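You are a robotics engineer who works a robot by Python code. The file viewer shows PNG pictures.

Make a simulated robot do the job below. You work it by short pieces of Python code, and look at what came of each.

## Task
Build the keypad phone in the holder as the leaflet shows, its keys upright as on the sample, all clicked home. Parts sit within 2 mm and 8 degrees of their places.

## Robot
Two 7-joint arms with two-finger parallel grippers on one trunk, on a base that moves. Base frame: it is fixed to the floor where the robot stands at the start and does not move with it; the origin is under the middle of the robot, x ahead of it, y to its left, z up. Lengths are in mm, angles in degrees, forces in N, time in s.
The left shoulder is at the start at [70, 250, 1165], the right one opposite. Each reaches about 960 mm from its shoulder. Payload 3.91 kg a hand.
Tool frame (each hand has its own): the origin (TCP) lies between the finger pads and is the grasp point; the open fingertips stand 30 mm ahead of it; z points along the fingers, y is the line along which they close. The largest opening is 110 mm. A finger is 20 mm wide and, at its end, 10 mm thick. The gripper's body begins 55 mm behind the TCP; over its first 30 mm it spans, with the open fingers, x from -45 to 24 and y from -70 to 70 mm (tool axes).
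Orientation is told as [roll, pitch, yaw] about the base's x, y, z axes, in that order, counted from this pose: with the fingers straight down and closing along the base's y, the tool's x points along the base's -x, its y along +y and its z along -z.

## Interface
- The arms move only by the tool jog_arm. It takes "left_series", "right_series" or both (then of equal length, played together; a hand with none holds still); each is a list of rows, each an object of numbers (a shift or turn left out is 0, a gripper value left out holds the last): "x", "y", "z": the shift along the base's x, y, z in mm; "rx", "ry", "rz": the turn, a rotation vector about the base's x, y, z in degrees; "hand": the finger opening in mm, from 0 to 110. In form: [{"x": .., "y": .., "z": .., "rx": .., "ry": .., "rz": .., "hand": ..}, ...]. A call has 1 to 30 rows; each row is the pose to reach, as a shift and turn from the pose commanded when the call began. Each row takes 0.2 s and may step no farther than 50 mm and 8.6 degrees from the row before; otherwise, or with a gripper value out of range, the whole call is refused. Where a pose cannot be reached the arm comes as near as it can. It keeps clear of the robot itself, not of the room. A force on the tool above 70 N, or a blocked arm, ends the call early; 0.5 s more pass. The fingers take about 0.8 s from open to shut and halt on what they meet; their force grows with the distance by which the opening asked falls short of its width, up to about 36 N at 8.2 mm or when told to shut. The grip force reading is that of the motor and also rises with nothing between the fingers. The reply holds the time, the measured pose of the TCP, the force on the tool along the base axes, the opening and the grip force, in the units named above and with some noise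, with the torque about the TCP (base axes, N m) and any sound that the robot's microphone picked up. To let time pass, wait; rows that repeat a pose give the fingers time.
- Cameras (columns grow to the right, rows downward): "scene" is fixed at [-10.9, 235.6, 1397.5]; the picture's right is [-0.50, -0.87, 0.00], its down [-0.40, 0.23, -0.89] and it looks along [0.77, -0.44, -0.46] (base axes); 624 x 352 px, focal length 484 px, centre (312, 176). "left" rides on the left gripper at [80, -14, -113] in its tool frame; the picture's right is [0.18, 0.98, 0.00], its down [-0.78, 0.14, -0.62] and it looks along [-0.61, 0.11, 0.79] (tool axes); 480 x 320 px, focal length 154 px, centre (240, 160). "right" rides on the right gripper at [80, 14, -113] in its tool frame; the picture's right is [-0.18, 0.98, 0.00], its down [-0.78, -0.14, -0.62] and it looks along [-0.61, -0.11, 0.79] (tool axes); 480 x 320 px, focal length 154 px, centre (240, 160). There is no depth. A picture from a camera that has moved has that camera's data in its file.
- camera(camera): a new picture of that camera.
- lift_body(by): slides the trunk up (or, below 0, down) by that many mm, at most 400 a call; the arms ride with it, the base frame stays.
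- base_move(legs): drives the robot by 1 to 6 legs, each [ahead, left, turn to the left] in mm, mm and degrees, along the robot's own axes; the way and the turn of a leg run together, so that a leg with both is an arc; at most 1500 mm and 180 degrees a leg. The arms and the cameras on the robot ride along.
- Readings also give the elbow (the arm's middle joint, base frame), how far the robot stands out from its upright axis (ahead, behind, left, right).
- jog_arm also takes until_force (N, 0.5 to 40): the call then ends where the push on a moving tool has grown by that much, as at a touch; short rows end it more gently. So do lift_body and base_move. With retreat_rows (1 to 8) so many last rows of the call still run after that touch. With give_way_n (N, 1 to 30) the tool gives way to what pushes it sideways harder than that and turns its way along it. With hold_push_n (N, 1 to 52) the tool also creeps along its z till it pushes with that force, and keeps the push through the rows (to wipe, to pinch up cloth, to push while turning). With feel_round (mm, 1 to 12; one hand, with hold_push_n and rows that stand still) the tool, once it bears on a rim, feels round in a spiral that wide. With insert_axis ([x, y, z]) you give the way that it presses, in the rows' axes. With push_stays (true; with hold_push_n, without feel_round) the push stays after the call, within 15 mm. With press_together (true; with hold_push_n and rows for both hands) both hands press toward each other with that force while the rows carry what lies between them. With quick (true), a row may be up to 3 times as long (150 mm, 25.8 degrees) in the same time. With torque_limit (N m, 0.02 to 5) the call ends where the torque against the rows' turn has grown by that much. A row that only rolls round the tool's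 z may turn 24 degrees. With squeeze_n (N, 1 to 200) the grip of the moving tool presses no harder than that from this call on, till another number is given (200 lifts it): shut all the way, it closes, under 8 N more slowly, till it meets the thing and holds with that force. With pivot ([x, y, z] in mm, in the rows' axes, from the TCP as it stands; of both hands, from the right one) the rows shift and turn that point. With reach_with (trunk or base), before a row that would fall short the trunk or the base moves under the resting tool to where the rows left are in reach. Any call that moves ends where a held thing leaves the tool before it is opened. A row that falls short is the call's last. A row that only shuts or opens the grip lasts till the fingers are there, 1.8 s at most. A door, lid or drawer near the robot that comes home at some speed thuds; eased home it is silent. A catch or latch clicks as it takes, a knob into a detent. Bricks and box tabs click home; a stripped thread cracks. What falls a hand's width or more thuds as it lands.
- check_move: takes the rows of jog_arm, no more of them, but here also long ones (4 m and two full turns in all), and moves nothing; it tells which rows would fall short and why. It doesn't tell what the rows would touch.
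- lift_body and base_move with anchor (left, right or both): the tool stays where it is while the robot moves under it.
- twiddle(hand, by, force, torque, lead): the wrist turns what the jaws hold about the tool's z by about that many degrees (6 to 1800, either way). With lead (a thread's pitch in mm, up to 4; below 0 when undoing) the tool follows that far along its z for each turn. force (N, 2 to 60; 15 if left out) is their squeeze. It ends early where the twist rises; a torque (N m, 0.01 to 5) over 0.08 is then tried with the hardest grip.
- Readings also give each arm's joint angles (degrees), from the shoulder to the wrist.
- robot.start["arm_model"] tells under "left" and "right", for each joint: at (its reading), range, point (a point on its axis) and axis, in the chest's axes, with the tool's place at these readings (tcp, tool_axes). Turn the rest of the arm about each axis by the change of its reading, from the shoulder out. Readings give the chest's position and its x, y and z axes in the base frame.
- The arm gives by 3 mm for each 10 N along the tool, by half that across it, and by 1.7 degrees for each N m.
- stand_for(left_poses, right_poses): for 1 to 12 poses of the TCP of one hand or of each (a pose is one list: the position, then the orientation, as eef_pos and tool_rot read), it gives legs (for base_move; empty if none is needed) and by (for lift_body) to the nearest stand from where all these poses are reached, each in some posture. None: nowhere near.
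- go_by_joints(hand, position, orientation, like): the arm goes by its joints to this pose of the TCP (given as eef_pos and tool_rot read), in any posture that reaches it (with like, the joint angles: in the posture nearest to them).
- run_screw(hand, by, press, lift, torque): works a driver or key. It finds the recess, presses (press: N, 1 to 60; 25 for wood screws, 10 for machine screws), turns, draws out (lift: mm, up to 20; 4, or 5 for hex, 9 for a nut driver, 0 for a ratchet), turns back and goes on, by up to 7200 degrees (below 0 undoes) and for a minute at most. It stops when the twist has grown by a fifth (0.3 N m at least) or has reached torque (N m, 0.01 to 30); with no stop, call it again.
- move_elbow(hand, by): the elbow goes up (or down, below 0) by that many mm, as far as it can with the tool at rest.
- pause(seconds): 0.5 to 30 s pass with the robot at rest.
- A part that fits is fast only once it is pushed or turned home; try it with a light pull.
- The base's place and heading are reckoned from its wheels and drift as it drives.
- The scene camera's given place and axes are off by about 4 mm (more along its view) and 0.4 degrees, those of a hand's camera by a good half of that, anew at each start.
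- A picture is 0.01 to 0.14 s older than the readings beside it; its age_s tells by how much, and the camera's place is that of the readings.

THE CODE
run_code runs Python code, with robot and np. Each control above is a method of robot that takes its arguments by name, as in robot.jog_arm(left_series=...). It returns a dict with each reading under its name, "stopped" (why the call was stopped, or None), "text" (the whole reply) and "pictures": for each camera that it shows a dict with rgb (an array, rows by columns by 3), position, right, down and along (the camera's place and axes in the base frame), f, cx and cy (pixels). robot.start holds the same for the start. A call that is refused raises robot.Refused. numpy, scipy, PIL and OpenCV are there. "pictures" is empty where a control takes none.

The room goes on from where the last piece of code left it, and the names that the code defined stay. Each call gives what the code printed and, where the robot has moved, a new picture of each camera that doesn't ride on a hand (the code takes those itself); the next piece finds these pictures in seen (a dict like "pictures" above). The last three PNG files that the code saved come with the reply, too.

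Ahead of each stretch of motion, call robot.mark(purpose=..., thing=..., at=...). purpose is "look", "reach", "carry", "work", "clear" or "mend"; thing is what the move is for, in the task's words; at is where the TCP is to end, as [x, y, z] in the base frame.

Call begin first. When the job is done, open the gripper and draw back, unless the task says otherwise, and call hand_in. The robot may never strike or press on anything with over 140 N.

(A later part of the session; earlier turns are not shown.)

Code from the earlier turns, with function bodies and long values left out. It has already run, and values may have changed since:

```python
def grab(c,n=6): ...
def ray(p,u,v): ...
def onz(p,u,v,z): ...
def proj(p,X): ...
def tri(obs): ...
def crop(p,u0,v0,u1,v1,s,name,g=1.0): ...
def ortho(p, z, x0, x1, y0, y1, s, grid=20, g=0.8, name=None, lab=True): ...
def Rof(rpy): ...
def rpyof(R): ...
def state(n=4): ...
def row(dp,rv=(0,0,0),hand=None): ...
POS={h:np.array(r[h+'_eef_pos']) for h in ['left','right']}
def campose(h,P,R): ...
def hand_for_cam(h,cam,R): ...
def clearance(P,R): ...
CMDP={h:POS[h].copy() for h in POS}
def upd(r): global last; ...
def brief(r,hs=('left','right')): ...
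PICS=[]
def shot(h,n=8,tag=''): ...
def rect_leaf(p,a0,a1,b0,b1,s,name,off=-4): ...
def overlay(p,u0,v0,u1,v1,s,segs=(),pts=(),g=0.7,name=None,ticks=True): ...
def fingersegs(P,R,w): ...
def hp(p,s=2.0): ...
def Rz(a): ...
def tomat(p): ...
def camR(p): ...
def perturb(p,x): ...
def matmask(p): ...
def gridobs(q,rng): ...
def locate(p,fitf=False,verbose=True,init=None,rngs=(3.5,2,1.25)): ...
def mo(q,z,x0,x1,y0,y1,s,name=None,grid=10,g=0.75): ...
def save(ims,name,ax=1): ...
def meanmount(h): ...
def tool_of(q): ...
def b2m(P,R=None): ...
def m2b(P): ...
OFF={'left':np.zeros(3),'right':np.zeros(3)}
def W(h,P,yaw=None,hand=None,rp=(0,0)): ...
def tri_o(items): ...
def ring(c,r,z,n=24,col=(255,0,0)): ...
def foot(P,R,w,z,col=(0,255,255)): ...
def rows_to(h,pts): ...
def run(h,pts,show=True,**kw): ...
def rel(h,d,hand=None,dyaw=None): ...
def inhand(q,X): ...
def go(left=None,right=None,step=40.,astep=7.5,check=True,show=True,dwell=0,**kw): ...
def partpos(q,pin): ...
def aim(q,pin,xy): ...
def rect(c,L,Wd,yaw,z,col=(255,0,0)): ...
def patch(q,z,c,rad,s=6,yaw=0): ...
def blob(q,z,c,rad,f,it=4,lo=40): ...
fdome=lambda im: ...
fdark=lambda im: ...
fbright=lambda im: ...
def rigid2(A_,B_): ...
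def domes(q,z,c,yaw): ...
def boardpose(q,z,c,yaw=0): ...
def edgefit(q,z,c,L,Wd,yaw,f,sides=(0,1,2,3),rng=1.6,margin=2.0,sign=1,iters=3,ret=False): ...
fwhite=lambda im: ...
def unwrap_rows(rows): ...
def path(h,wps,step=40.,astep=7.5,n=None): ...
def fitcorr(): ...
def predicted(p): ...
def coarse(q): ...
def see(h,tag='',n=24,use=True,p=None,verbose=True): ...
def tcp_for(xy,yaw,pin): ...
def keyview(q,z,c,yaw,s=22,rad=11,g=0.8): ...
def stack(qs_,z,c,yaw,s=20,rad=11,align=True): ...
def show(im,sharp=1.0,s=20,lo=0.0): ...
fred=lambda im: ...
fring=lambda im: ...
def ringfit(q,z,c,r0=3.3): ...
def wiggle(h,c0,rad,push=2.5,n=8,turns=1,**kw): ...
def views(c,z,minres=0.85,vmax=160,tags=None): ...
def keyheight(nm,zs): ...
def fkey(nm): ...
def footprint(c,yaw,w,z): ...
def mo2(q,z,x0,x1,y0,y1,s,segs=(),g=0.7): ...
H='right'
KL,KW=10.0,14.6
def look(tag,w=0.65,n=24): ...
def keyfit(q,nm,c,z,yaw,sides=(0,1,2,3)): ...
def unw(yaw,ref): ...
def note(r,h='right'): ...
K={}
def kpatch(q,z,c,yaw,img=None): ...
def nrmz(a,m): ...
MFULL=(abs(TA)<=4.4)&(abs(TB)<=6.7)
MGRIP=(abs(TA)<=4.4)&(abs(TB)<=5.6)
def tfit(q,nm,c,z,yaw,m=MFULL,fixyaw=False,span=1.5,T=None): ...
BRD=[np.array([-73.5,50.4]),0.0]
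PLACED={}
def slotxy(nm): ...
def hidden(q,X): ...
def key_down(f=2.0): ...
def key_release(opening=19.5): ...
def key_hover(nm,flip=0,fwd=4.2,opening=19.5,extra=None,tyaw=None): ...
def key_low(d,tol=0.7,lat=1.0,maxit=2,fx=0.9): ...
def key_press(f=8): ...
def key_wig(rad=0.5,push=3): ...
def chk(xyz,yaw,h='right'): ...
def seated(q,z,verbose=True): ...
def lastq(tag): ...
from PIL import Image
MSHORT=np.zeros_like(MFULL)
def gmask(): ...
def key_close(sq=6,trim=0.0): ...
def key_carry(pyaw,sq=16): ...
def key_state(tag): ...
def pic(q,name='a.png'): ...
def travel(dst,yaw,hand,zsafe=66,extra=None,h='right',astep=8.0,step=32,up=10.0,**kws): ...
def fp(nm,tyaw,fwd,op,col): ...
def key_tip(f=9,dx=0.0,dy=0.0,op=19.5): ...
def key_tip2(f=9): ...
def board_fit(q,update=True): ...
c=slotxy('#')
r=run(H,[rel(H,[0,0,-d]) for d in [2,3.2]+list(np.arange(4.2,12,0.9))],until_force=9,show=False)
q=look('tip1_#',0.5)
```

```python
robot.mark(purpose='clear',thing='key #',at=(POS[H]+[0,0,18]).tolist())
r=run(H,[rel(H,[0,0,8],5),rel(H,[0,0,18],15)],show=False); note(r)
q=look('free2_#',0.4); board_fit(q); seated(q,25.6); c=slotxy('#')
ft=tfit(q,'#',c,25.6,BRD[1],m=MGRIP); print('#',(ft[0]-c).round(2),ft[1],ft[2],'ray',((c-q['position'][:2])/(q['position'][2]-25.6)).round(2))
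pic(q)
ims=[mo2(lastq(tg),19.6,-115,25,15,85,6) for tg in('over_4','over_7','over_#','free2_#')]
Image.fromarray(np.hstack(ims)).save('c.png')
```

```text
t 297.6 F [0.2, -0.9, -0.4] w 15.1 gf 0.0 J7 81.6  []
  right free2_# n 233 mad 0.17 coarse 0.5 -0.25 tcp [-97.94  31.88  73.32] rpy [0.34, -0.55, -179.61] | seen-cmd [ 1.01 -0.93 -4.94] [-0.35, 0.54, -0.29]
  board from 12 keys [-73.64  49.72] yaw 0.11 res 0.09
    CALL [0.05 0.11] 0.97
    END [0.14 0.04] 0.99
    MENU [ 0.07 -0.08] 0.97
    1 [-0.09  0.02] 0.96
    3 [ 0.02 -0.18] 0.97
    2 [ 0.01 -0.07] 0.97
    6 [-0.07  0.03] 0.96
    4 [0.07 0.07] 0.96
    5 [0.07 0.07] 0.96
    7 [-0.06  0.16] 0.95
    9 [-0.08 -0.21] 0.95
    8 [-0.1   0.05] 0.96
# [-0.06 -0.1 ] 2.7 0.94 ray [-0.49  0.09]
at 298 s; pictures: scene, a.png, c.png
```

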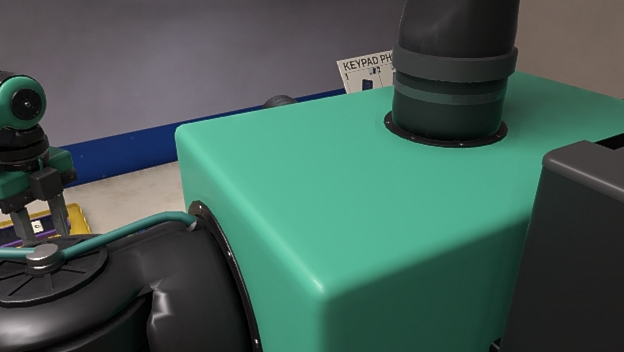

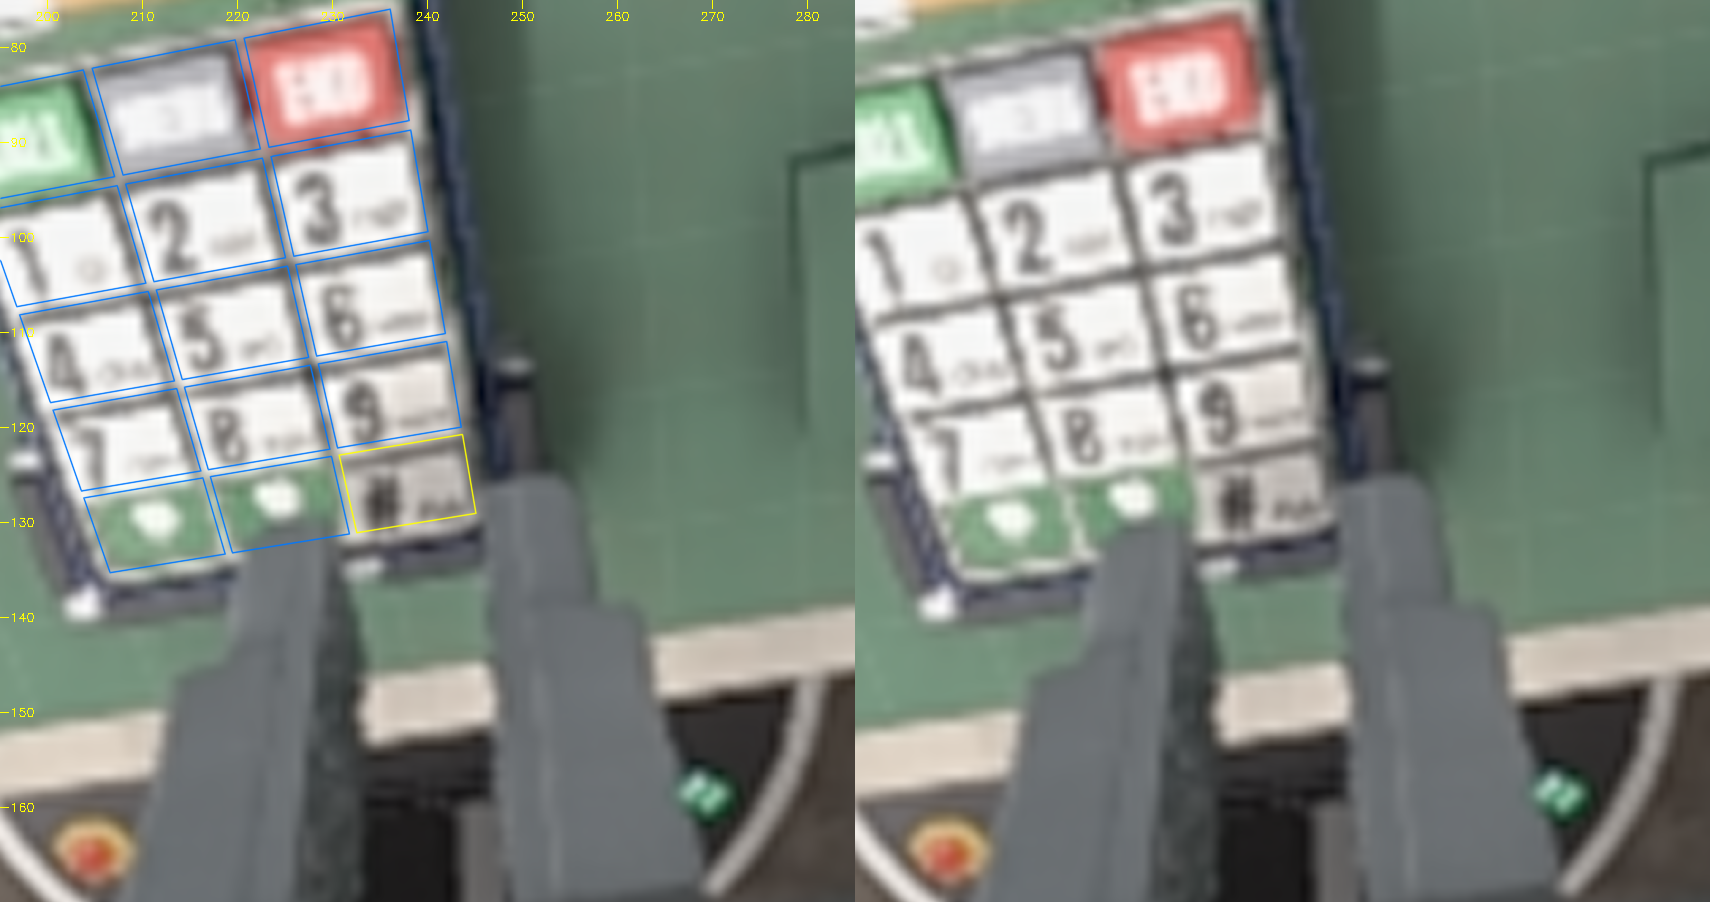

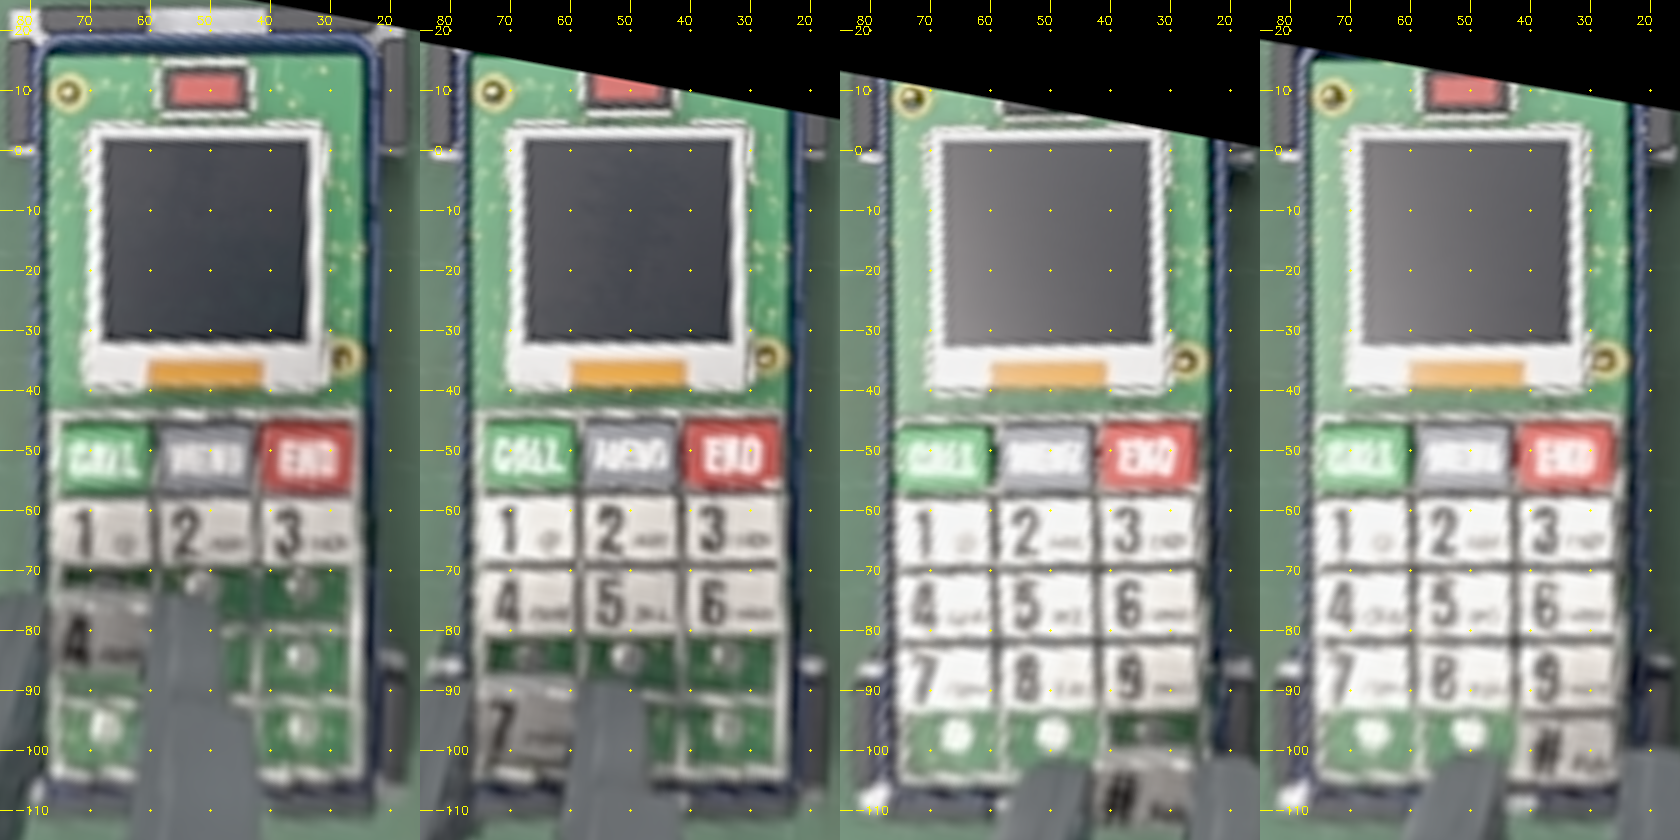

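```python
from scipy.ndimage import map_coordinates,gaussian_filter1d
def samp(q,X,Y,z):
    uv=proj(q,np.stack([X,Y,np.full(X.shape,z)],-1))-.5
    return np.stack([map_coordinates(q['rgb'][...,k].astype(float),[uv[...,1],uv[...,0]],order=1) for k in range(3)],-1)
def shell_y(q,x0,x1,z=18):
    ys=np.arange(14,88,0.1); X,Y=np.meshgrid(np.arange(x0,x1,1.),ys,indexing='ij'); c=samp(q,X,Y,z).mean(0)
    f=(c[:,1]-c[:,2])/c.sum(1); d=gaussian_filter1d(f,3,order=1)
    i=np.argmin(np.where((ys>18)&(ys<24),d,9)); j=np.argmax(np.where((ys>76)&(ys<83),d,-9))
    return ys[i],ys[j]
for tg in('over_4','down_4','press_4','over_5','free_5','over_7','down_7','wig_7','press_7','free_7','tip1_7','over_9','free_9','tip1_9','over_8','free_8','tip1_8','over_#','down_#','free_#','tip1_#','free2_#'):
    q=lastq(tg); a,b=shell_y(q,-60,-42); old=(BRD[0].copy(),BRD[1])
    s={n:tfit(q,n,slotxy(n),25.6,0.2,fixyaw=True,span=1.0)[0] for n in('CALL','MENU','END')}
    ky=np.mean([v for v in s.values()],0)
    print(tg.ljust(8),'cam y %.0f'%q['position'][1],'shell %.2f %.2f mid %.2f'%(a,b,(a+b)/2),'keys',ky.round(2),'keys-left edge %.2f  keys-mid %.2f'%(ky[1]-b,ky[1]-(a+b)/2))
```

```text
over_4   cam y 52 shell 22.00 80.30 mid 51.15 keys [-49.37  50.5 ] keys-left edge -29.80  keys-mid -0.65
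down_4   cam y 54 shell 22.40 80.20 mid 51.30 keys [-49.95  50.57] keys-left edge -29.63  keys-mid -0.73
press_4  cam y 54 shell 20.90 80.30 mid 50.60 keys [-49.77  50.64] keys-left edge -29.66  keys-mid 0.04
over_5   cam y 36 shell 21.40 80.60 mid 51.00 keys [-49.51  50.63] keys-left edge -29.97  keys-mid -0.37
free_5   cam y 35 shell 21.60 79.80 mid 50.70 keys [-49.66  49.8 ] keys-left edge -30.00  keys-mid -0.90
over_7   cam y 50 shell 20.40 79.60 mid 50.00 keys [-49.33  49.75] keys-left edge -29.85  keys-mid -0.25
down_7   cam y 52 shell 21.70 79.70 mid 50.70 keys [-49.78  50.01] keys-left edge -29.69  keys-mid -0.69
wig_7    cam y 52 shell 21.70 79.60 mid 50.65 keys [-50.12  49.87] keys-left edge -29.73  keys-mid -0.78
press_7  cam y 52 shell 21.70 79.40 mid 50.55 keys [-49.79  49.54] keys-left edge -29.86  keys-mid -1.01
free_7   cam y 53 shell 21.00 79.40 mid 50.20 keys [-50.06  49.42] keys-left edge -29.98  keys-mid -0.78
tip1_7   cam y 53 shell 21.00 79.50 mid 50.25 keys [-50.44  49.36] keys-left edge -30.14  keys-mid -0.89
over_9   cam y 18 shell 20.10 80.00 mid 50.05 keys [-50.4  49.5] keys-left edge -30.50  keys-mid -0.55
free_9   cam y 19 shell 20.20 80.10 mid 50.15 keys [-49.93  49.74] keys-left edge -30.36  keys-mid -0.41
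tip1_9   cam y 19 shell 20.30 80.00 mid 50.15 keys [-50.24  49.77] keys-left edge -30.23  keys-mid -0.38
over_8   cam y 36 shell 20.40 79.70 mid 50.05 keys [-50.22  49.7 ] keys-left edge -30.00  keys-mid -0.35
free_8   cam y 35 shell 20.10 79.50 mid 49.80 keys [-50.07  49.15] keys-left edge -30.35  keys-mid -0.65
tip1_8   cam y 33 shell 20.10 79.70 mid 49.90 keys [-50.3   49.41] keys-left edge -30.29  keys-mid -0.49
over_#   cam y 18 shell 20.00 79.80 mid 49.90 keys [-50.27  49.48] keys-left edge -30.32  keys-mid -0.42
down_#   cam y 19 shell 20.10 79.90 mid 50.00 keys [-49.9   49.95] keys-left edge -29.95  keys-mid -0.05
free_#   cam y 20 shell 20.10 79.90 mid 50.00 keys [-49.9  49.9] keys-left edge -30.00  keys-mid -0.10
tip1_#   cam y 18 shell 20.10 79.90 mid 50.00 keys [-50.01  49.81] keys-left edge -30.09  keys-mid -0.19
free2_#  cam y 18 shell 19.90 79.90 mid 49.90 keys [-50.03  49.79] keys-left edge -30.11  keys-mid -0.11
at 298 s; pictures: none, as the robot has not moved
```

```python
vs=[p['q'] for p in PICS if 'q' in p and p['t']<PICS[[i for i,p2 in enumerate(PICS) if p2['tag']=='board_over'][0]]['t']+0.1]
sel=[]
for q in vs:
    ok=sum(not hidden(q,[x,y,16]) and 5<proj(q,np.array([x,y,16.]))[0]<475 and 5<proj(q,np.array([x,y,16.]))[1]<165 for x in(-105,-70,-40,-10,15) for y in(25,50,76))
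    sel.append((ok,-np.linalg.norm(q['position']-[-45,50,16]),q['tag'],q['t']))
o=sorted(range(len(vs)),key=lambda i:sel[i][:2],reverse=True)[:4]; print([sel[i] for i in o])
Image.fromarray(np.hstack([mo2(vs[i],16,-118,28,12,88,6) for i in o])).save('c.png')
```

```text
[(np.int64(15), np.float64(-244.68851896280734), 'board_view', 33.7), (np.int64(15), np.float64(-244.7468644949334), 'obs', 42.9), (np.int64(15), np.float64(-244.86383117685864), 'obs', 40.7), (np.int64(15), np.float64(-244.91204132939052), 'obs', 50.0)]
at 298 s; pictures: c.png
```

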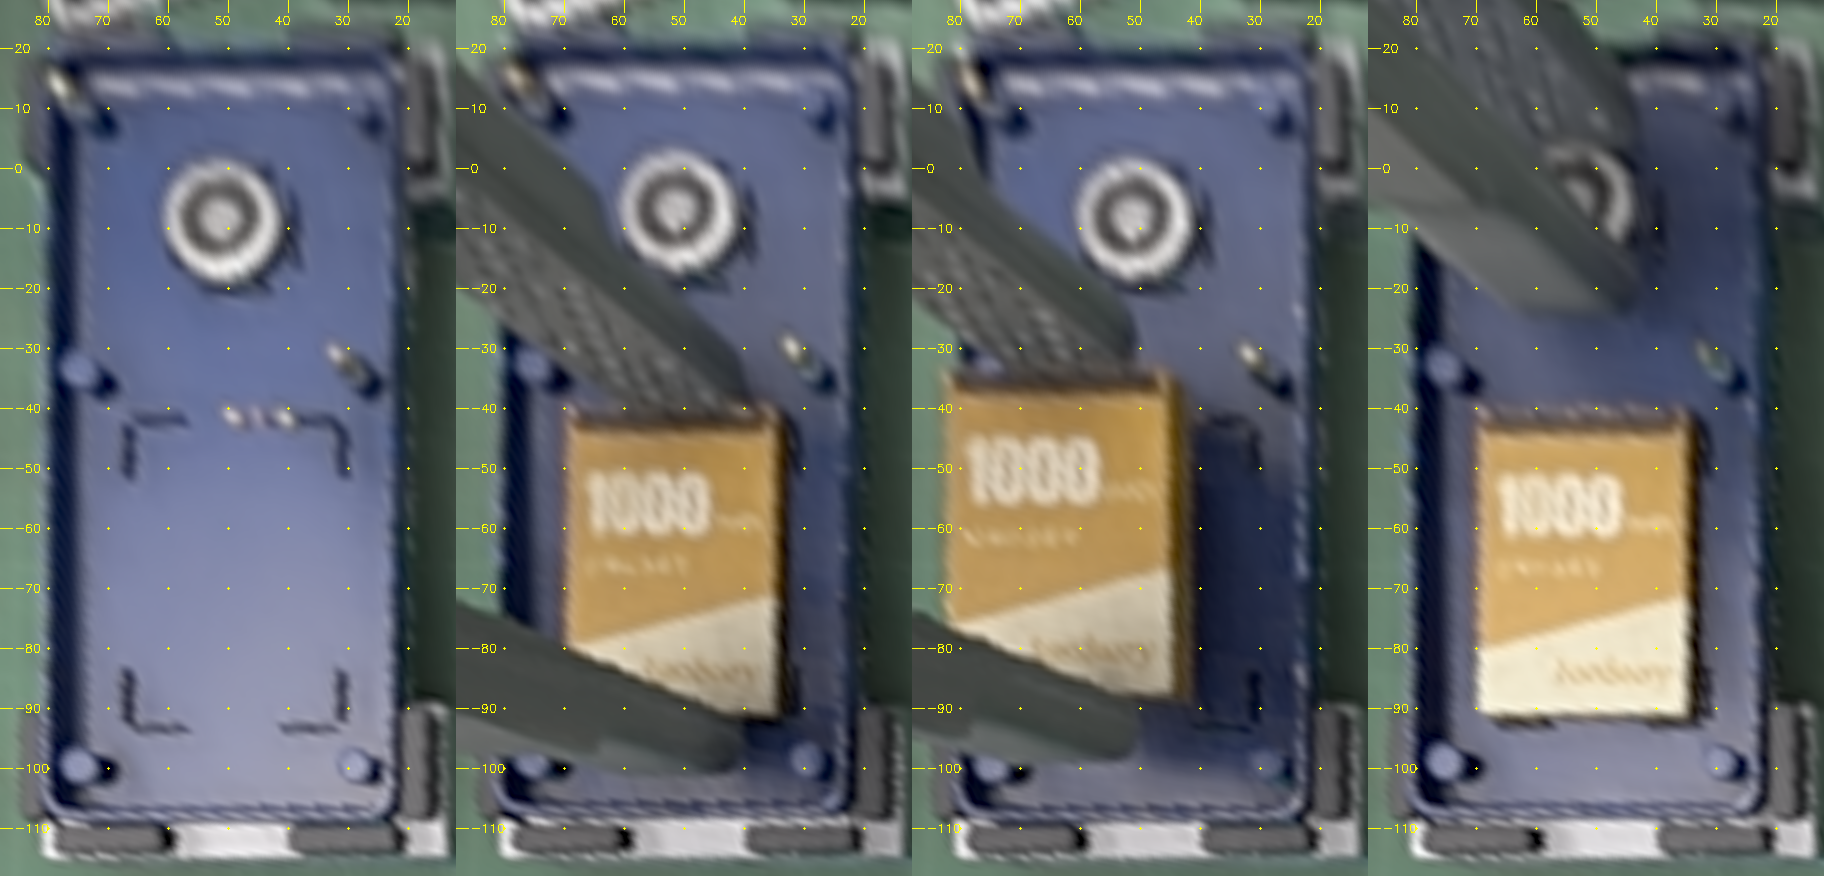

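```python
PLACED['#']=True
_travel=travel
def travel(dst,yaw,hand,**kw):
    z=(b2m(CMDP[H])+OFF[H])[2]
    kw.setdefault('up',float(np.clip(67-z,1,10))); return _travel(dst,yaw,hand,**kw)
q=key_hover('*',fwd=0.0,opening=15.1,tyaw=-19.64-90+0.4); K['short']=True
print(tfit(q,'*',K['c'],6,K['yaw'],m=MSHORT))
t=tcp_for(K['c'],K['tyaw'],(-K['fwd'],-0.25))
segs=footprint(t,K['tyaw'],q['w'],6)+rect(K['c'],KL,KW,K['yaw'],6,(255,0,255))
Image.fromarray(mo2(q,6,95,160,125,195,10,segs)).save('c.png')
```

```text
t 300.3 F [1.0, -0.4, 0.3] w 15.1 gf 0.1 J7 -14.6  []
  right hover_* n 60 mad 0.15 coarse 0.0 0.0 tcp [127.63 156.22  42.88] rpy [0.01, -0.43, -109.35] | seen-cmd [-0.02 -1.49 -4.62] [-0.41, 0.13, -0.11]
  key: template (array([128.51, 157.54]), -18.9, 0.95) edges (array([128.73, 157.78]), np.float64(-19.77), {0: np.float64(-0.07), 1: np.float64(0.05), 2: np.float64(0.06), 3: np.float64(-0.04)}) was [128.37 157.14] -19.6
(array([128.46, 157.54]), -18.9, 0.96)
at 300 s; pictures: scene, b.png, c.png
```

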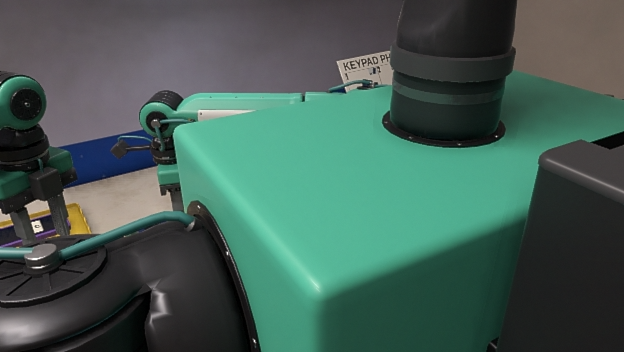

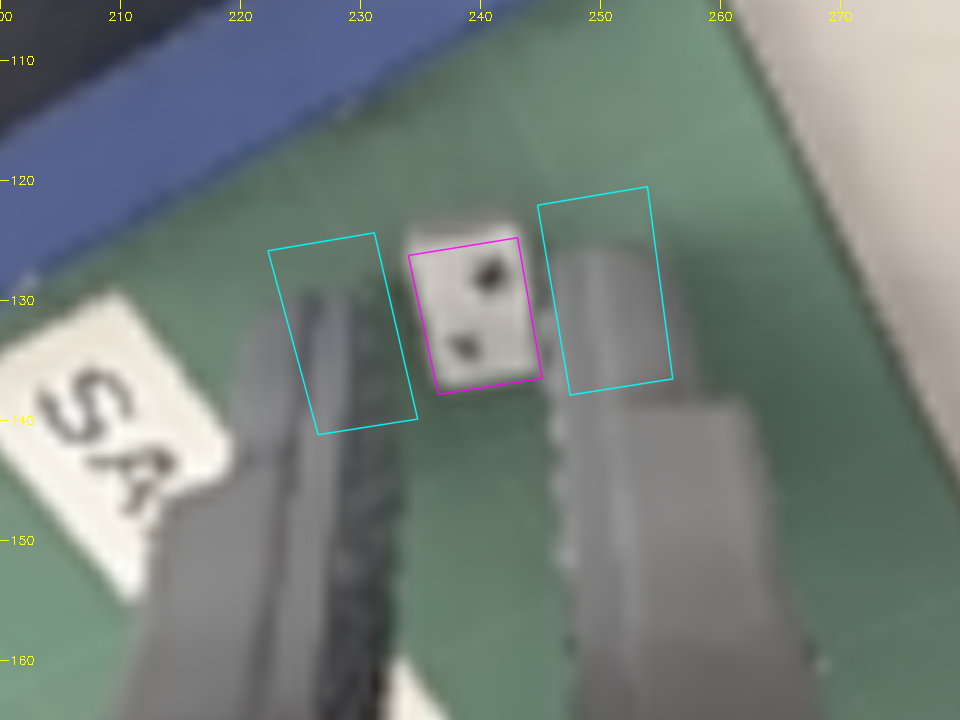

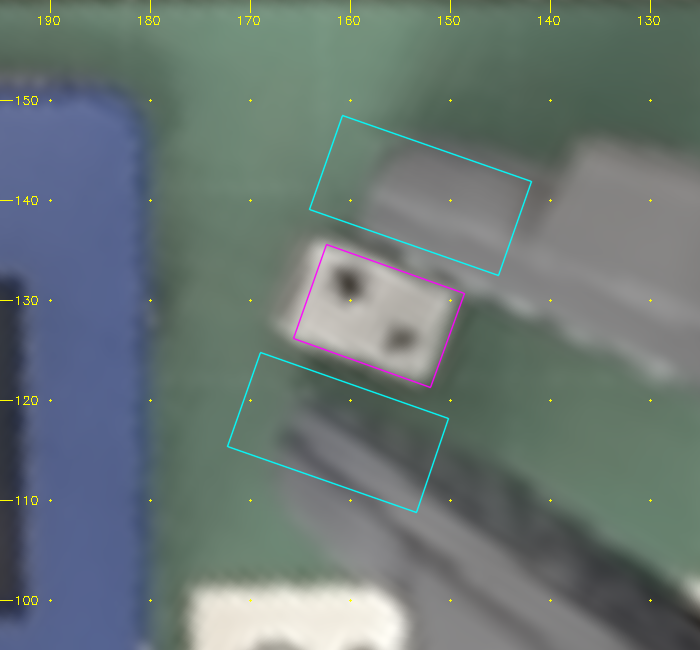

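```python
q=K['qh']
def keyimg(q,c,z,yaw,s=22):
    a,b=np.meshgrid(np.arange(8,-8,-1/s),np.arange(10,-10,-1/s),indexing='ij'); ca,sa=np.cos(np.radians(yaw)),np.sin(np.radians(yaw))
    uv=proj(q,np.stack([c[0]+ca*a-sa*b,c[1]+sa*a+ca*b,np.full(a.shape,z)],-1))-.5
    return np.clip(np.stack([map_coordinates(q['rgb'][...,k].astype(float),[uv[...,1],uv[...,0]],order=3) for k in range(3)],-1),0,255).astype(np.uint8)
vs=views([45,210],15,minres=0.7); print([(v['tag'],v['position'].round(0)) for v in vs[:6]])
Image.fromarray(np.hstack([mo2(v,15.5,20,110,175,245,9) for v in vs[:3]])).save('c.png')
Image.fromarray(np.hstack([keyimg(q,[128.6,157.6],6,-19.3)]+[keyimg(v,[128.6,157.6],6,-19.3) for v in views([128.6,157.6],6,minres=0.6)[1:3]])).save('a.png')
```

```text
[('low_3', array([ 41., 214., 151.])), ('low_3', array([ 41., 216., 150.])), ('grip_3', array([ 41., 215., 151.])), ('hover_3', array([ 40., 211., 162.])), ('low_#', array([ 35., 107., 157.])), ('low_#', array([ 35., 106., 157.]))]
at 300 s; pictures: c.png, a.png
```

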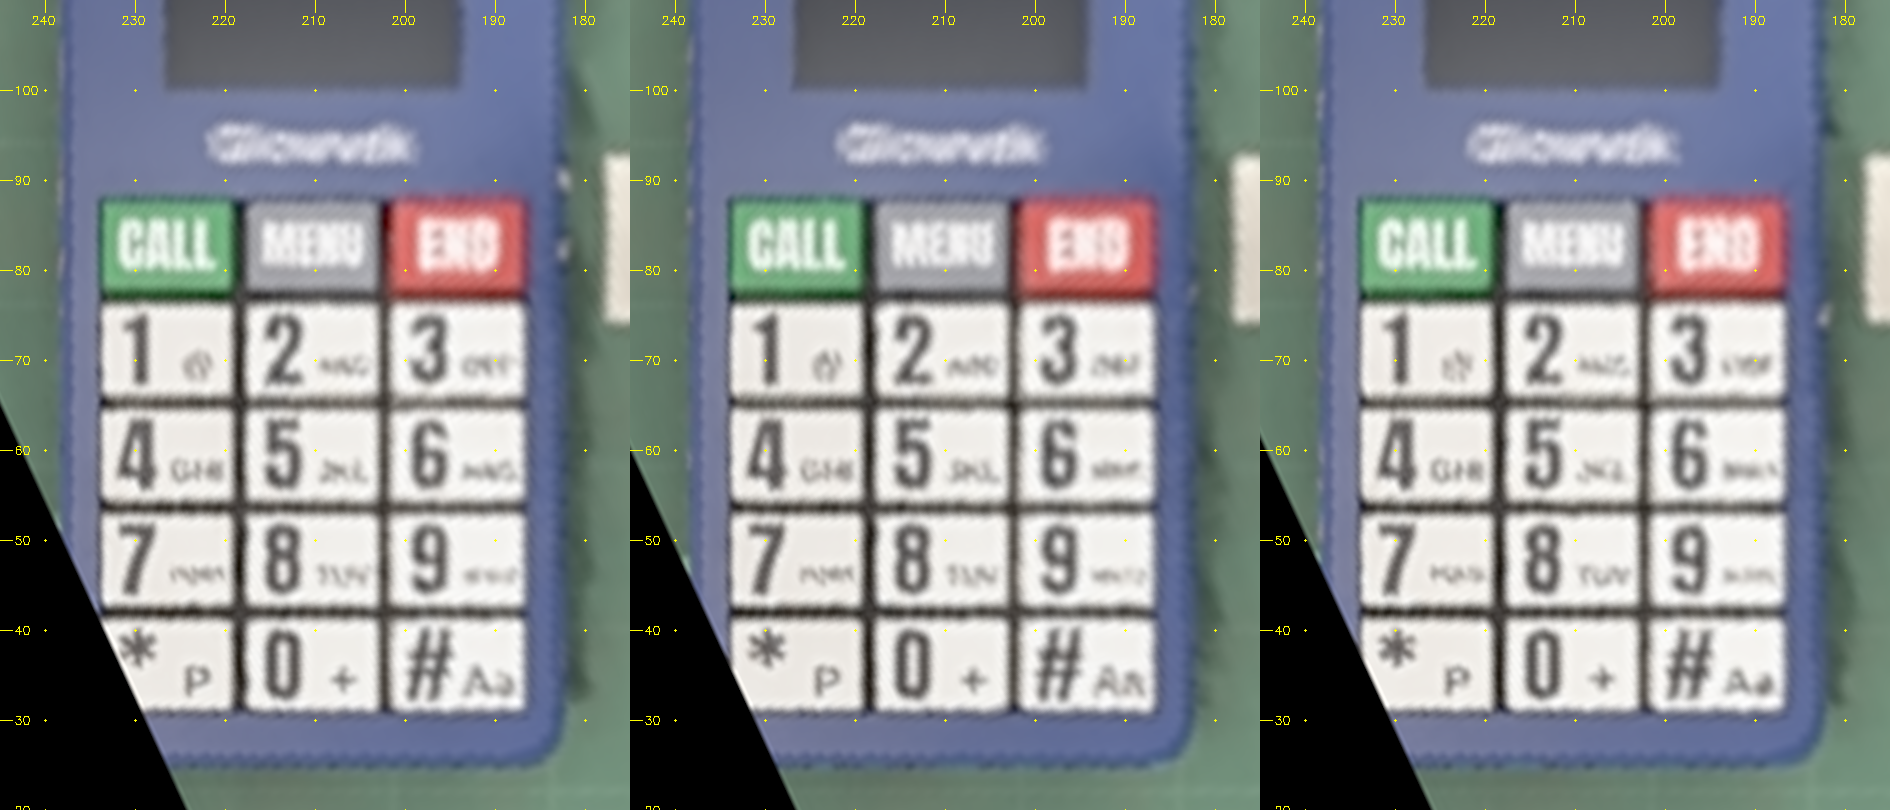

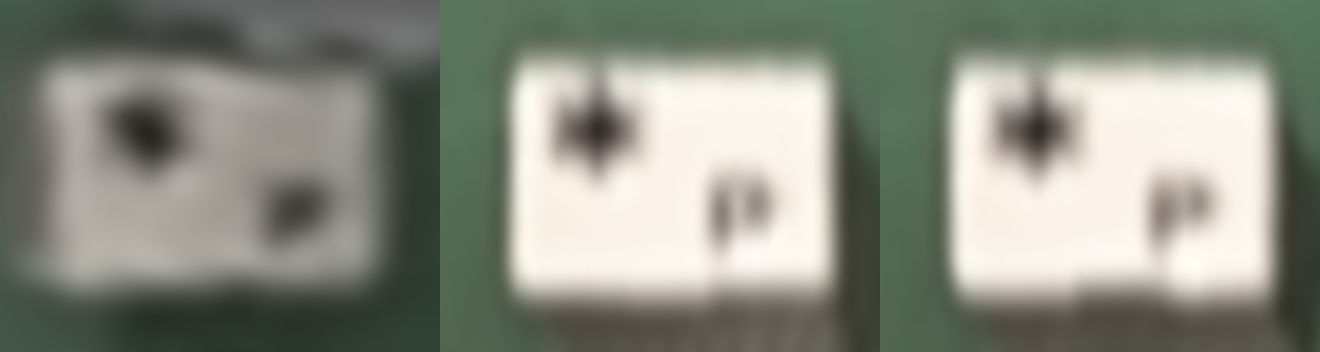

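```python
K['c']=np.array([128.55,157.5]);K['yaw']=-19.4
ok=key_low(1.8,tol=0.45,fx=2,lat=0.9)
print(ok)
if ok: key_close(6)
```

```text
t 301.3 F [0.0, 0.4, 0.1] w 15.1 gf 0.0 J7 -14.8  []
  right low_* n 53 mad 0.13 coarse 0.5 -1.5 tcp [128.46 157.94  33.97] rpy [0.09, -0.43, -109.4] | seen-cmd [ 0.28 -0.42 -4.78] [-0.43, 0.06, -0.16]
  err [ 0.33 -0.53  0.23] tool [-0.39  0.48 -0.23]
True
  t 302.2 F [0.2, 0.4, 0.4] w 9.5 gf 6.0 J7 -14.9  []
  right grip_* n 52 mad 0.18 coarse 0.5 -1.25 tcp [128.56 157.65  34.41] rpy [-0.05, -0.48, -109.49] | seen-cmd [ 0.39 -0.71 -4.34] [-0.43, 0.21, -0.25]
  in hand: before [ 0.09  0.06 28.41] seen [-0.22 -0.46 28.41] skew -1.7 ncc 0.94 grip depth 1.59
at 302 s; pictures: scene, a.png
```

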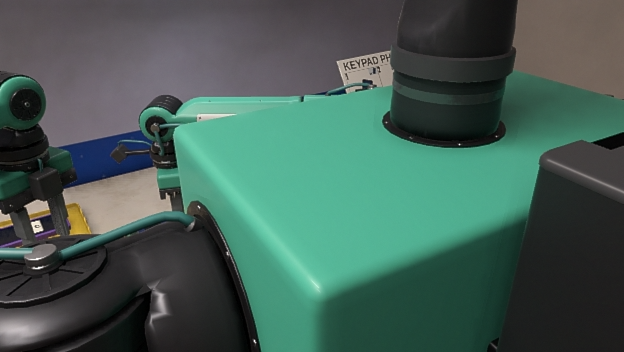

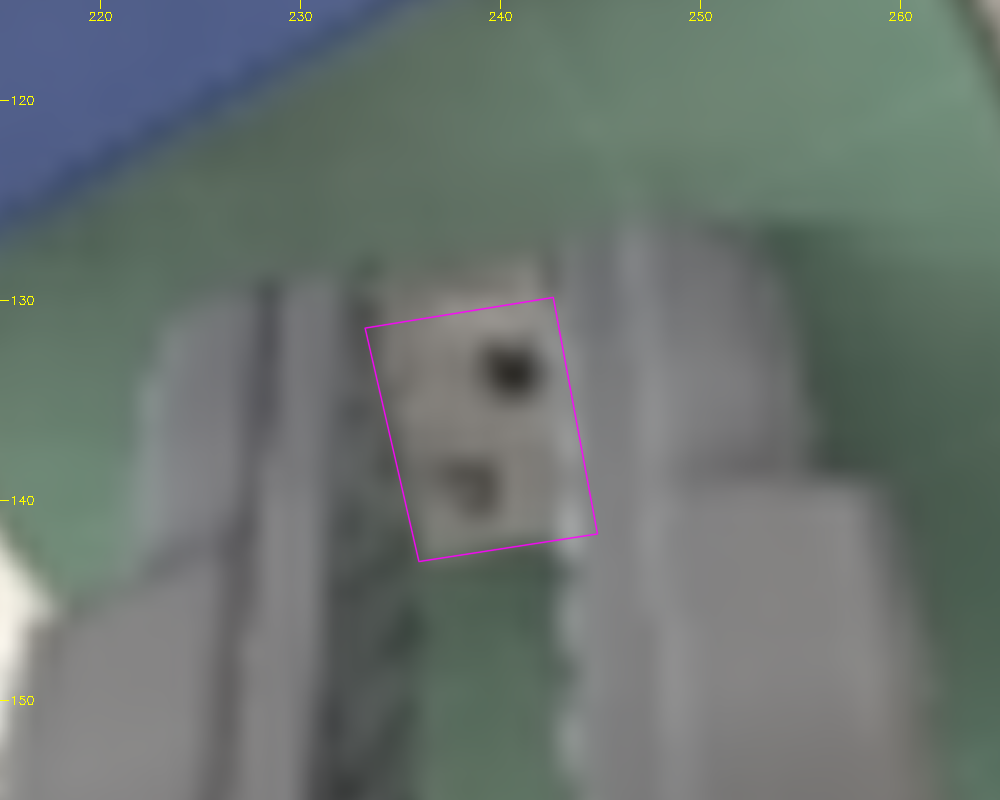

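```python
ok=key_carry(-90,sq=10)
print(ok); seated(K['qo'],25.6)
if ok: key_down(1.5)
```

```text
t 305.1 F [1.1, -1.0, -0.1] w 9.3 gf 20.9 J7 -4.4  []
  right over_* n 215 mad 0.11 coarse 0.75 1.0 tcp [-95.51  65.96  63.77] rpy [0.33, -0.46, -90.03] | seen-cmd [ 1.61 -0.96 -4.76] [-0.46, -0.33, -0.03]
  board from 6 keys [-73.48  49.45] yaw 0.26 res 0.11
  key [-95.81  65.51  35.36] in hand now [-0.34 -0.45 28.41] skew -0.4 ncc 0.94 pocket [-97.07  65.71]
True
    CALL [0.07 0.05] 0.98
    END [0.02 0.21] 0.95
    MENU [ 0.13 -0.19] 0.97
    1 [-0.06  0.  ] 0.97
    3 [-0.06 -0.12] 0.9
    2 [-0.1   0.03] 0.91
  t 306.8 F [0.6, 0.0, 0.1] w 9.3 gf 21.1 J7 -4.3 stopped in row 6 (right hand): the force on the tool changed by as much as  []
  right down_* n 208 mad 0.11 coarse 0.25 0.5 tcp [-97.48  65.72  55.51] rpy [0.31, -0.46, -90.03] | seen-cmd [ 0.82 -1.4  -4.65] [-0.46, -0.31, -0.46]
  board from 6 keys [-73.28  49.06] yaw 0.17 res 0.09
  key above seat 1.50 to go [0.78 0.13] in hand now [-0.31 -0.47 28.41] skew -0.9 ncc 0.94 tips z 25.51
at 307 s; pictures: scene, a.png
```

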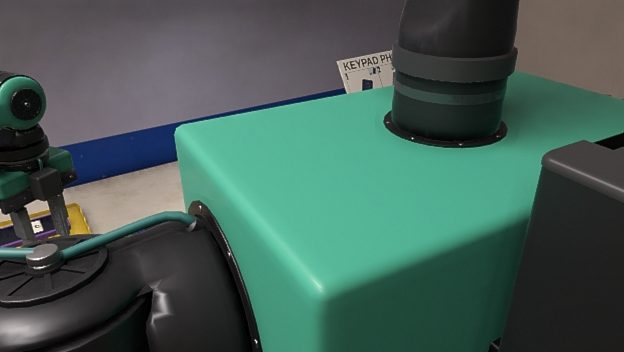

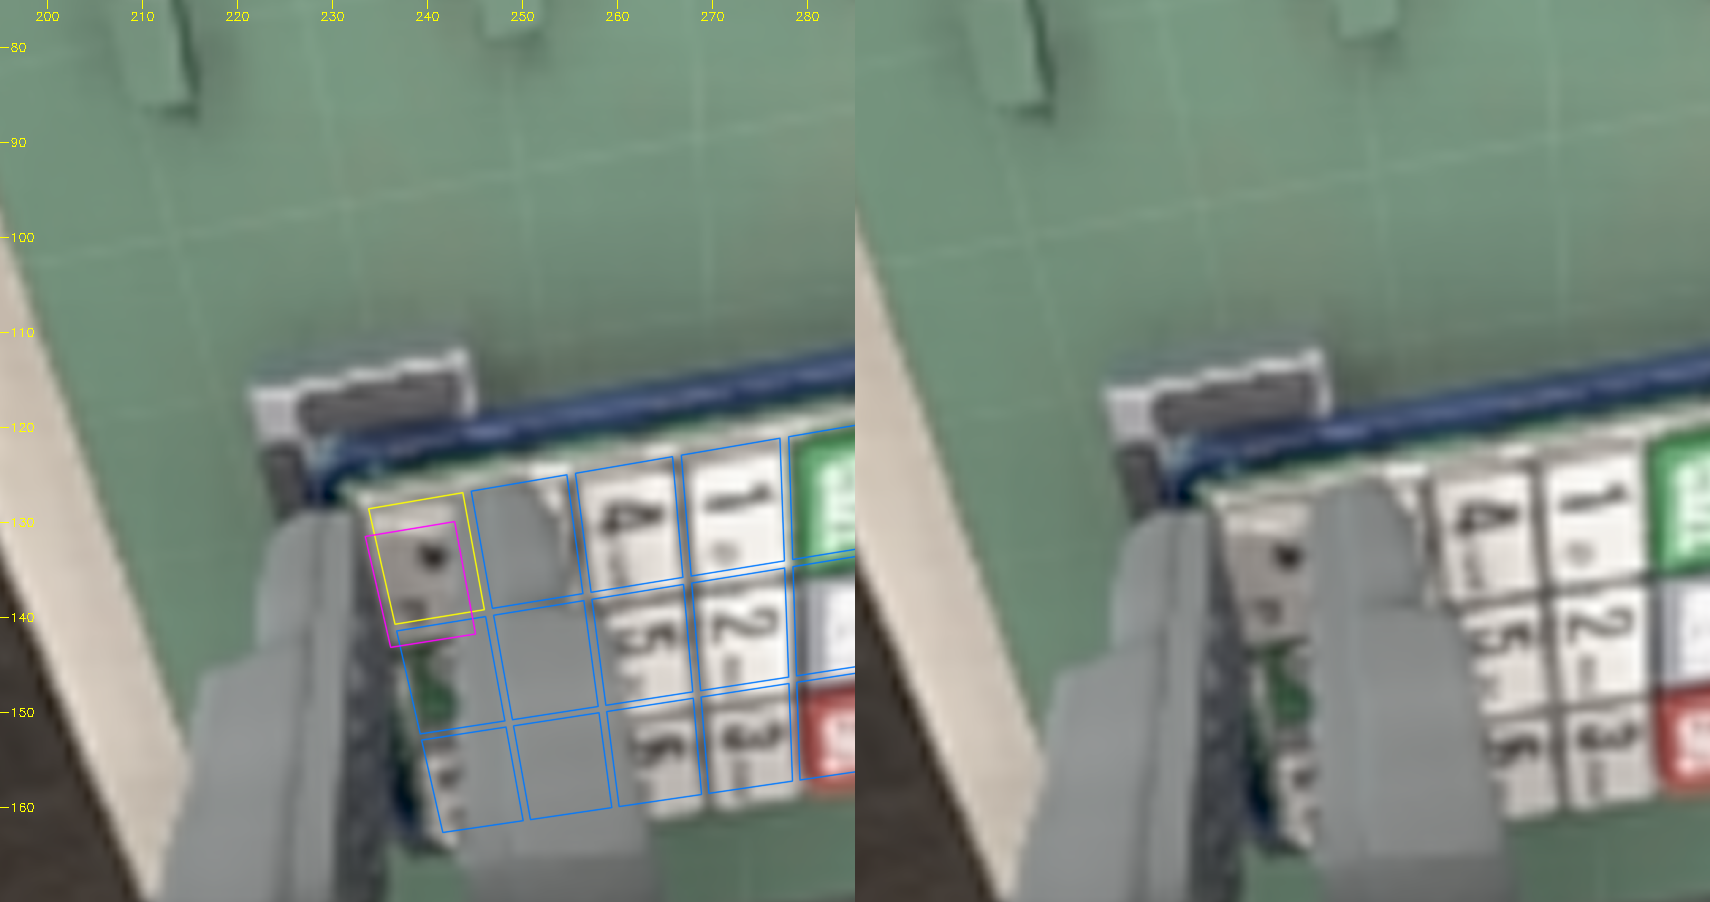

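```python
def key_tip2(f=6):
    nm=K['nm']
    r=run(H,[rel(H,[0,0,0],0)],show=False); note(r)
    r=run(H,[rel(H,[0,0,-d]) for d in [1.5,2.3]+list(np.arange(2.9,9,0.6))],until_force=1.5,show=False); note(r); s=r.get('heard') or ''
    if 'snap' not in s:
        r=run(H,[rel(H,[0,0,0])]*7,hold_push_n=f,show=False); note(r); s=r.get('heard') or ''
    q2=look('tip1_'+nm,0.3); print('  tips z %.2f'%(q2['TP'][2]-30)); pic(q2); K['qd']=q2
    if 'snap' in s: PLACED[nm]=True
    return 'snap' in s
print(key_tip(6,dx=0.6,dy=0,op=14.5))
```

```text
t 307.8 F [0.1, -0.1, 0.0] w 14.9 gf 0.1 J7 -4.3  []
  right free_* n 213 mad 0.11 coarse 0.25 0.75 tcp [-96.86  65.7   61.57] rpy [0.24, -0.47, -90.03] | seen-cmd [ 0.84 -1.43 -4.09] [-0.47, -0.24, -0.45]
  board from 5 keys [-73.39  48.94] yaw 0.65 res 0.11
  free key off pocket [-0.85  0.21] yaw -1.8 ncc 0.95
  NOT PRESSED
False
at 308 s; pictures: scene, a.png
```

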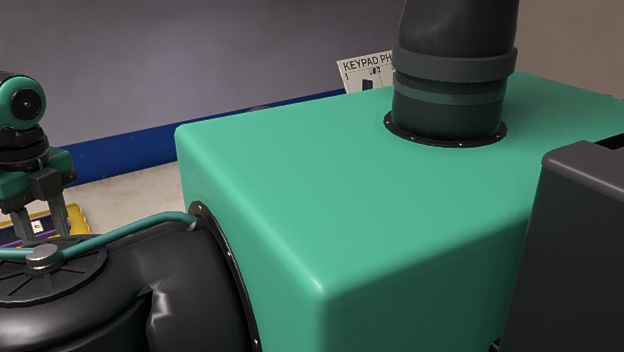

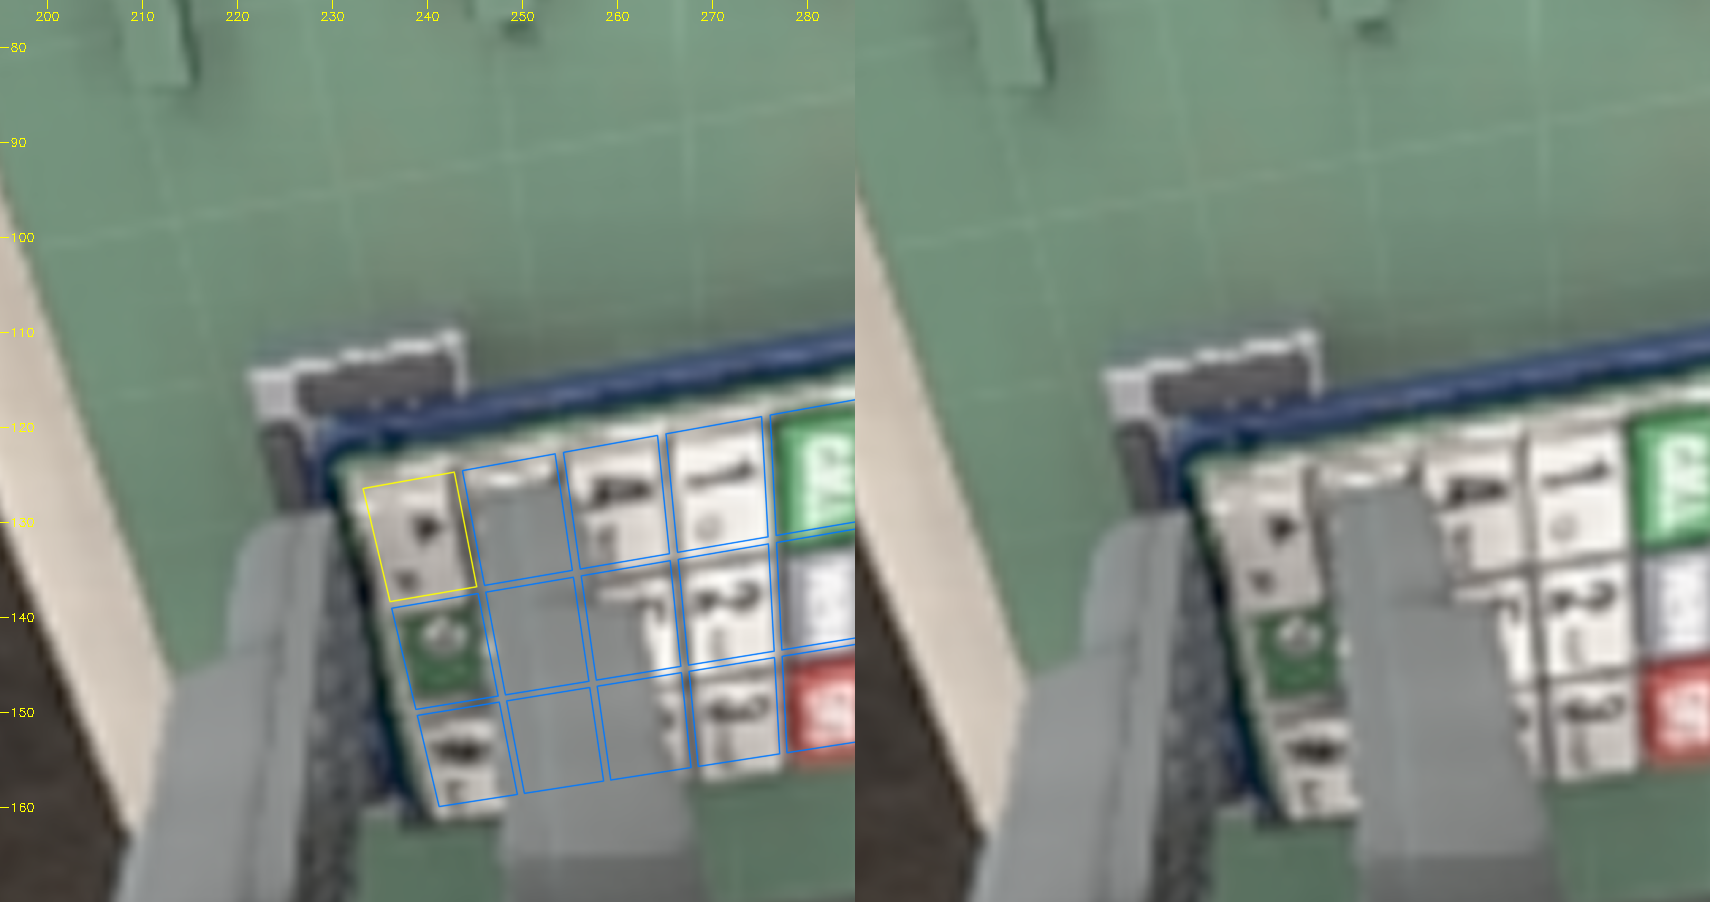

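```python
print(key_tip2(6))
```

```text
t 308.8 F [-0.5, 0.3, -0.4] w 0.1 gf 0.1 J7 -4.9  []
  t 310.9 F [1.5, 0.6, 2.2] w 0.1 gf 0.0 J7 -5.0 stopped in row 8 (right hand): the force on the tool changed by as much as  ['heard: snap']
  right tip1_* n 209 mad 0.11 coarse 0.5 -0.25 tcp [-96.34  65.52  56.63] rpy [0.13, -0.59, -89.56] | seen-cmd [ 1.35 -1.6  -5.23] [-0.59, -0.13, 0.01]
  tips z 26.63
True
at 311 s; pictures: scene, a.png
```

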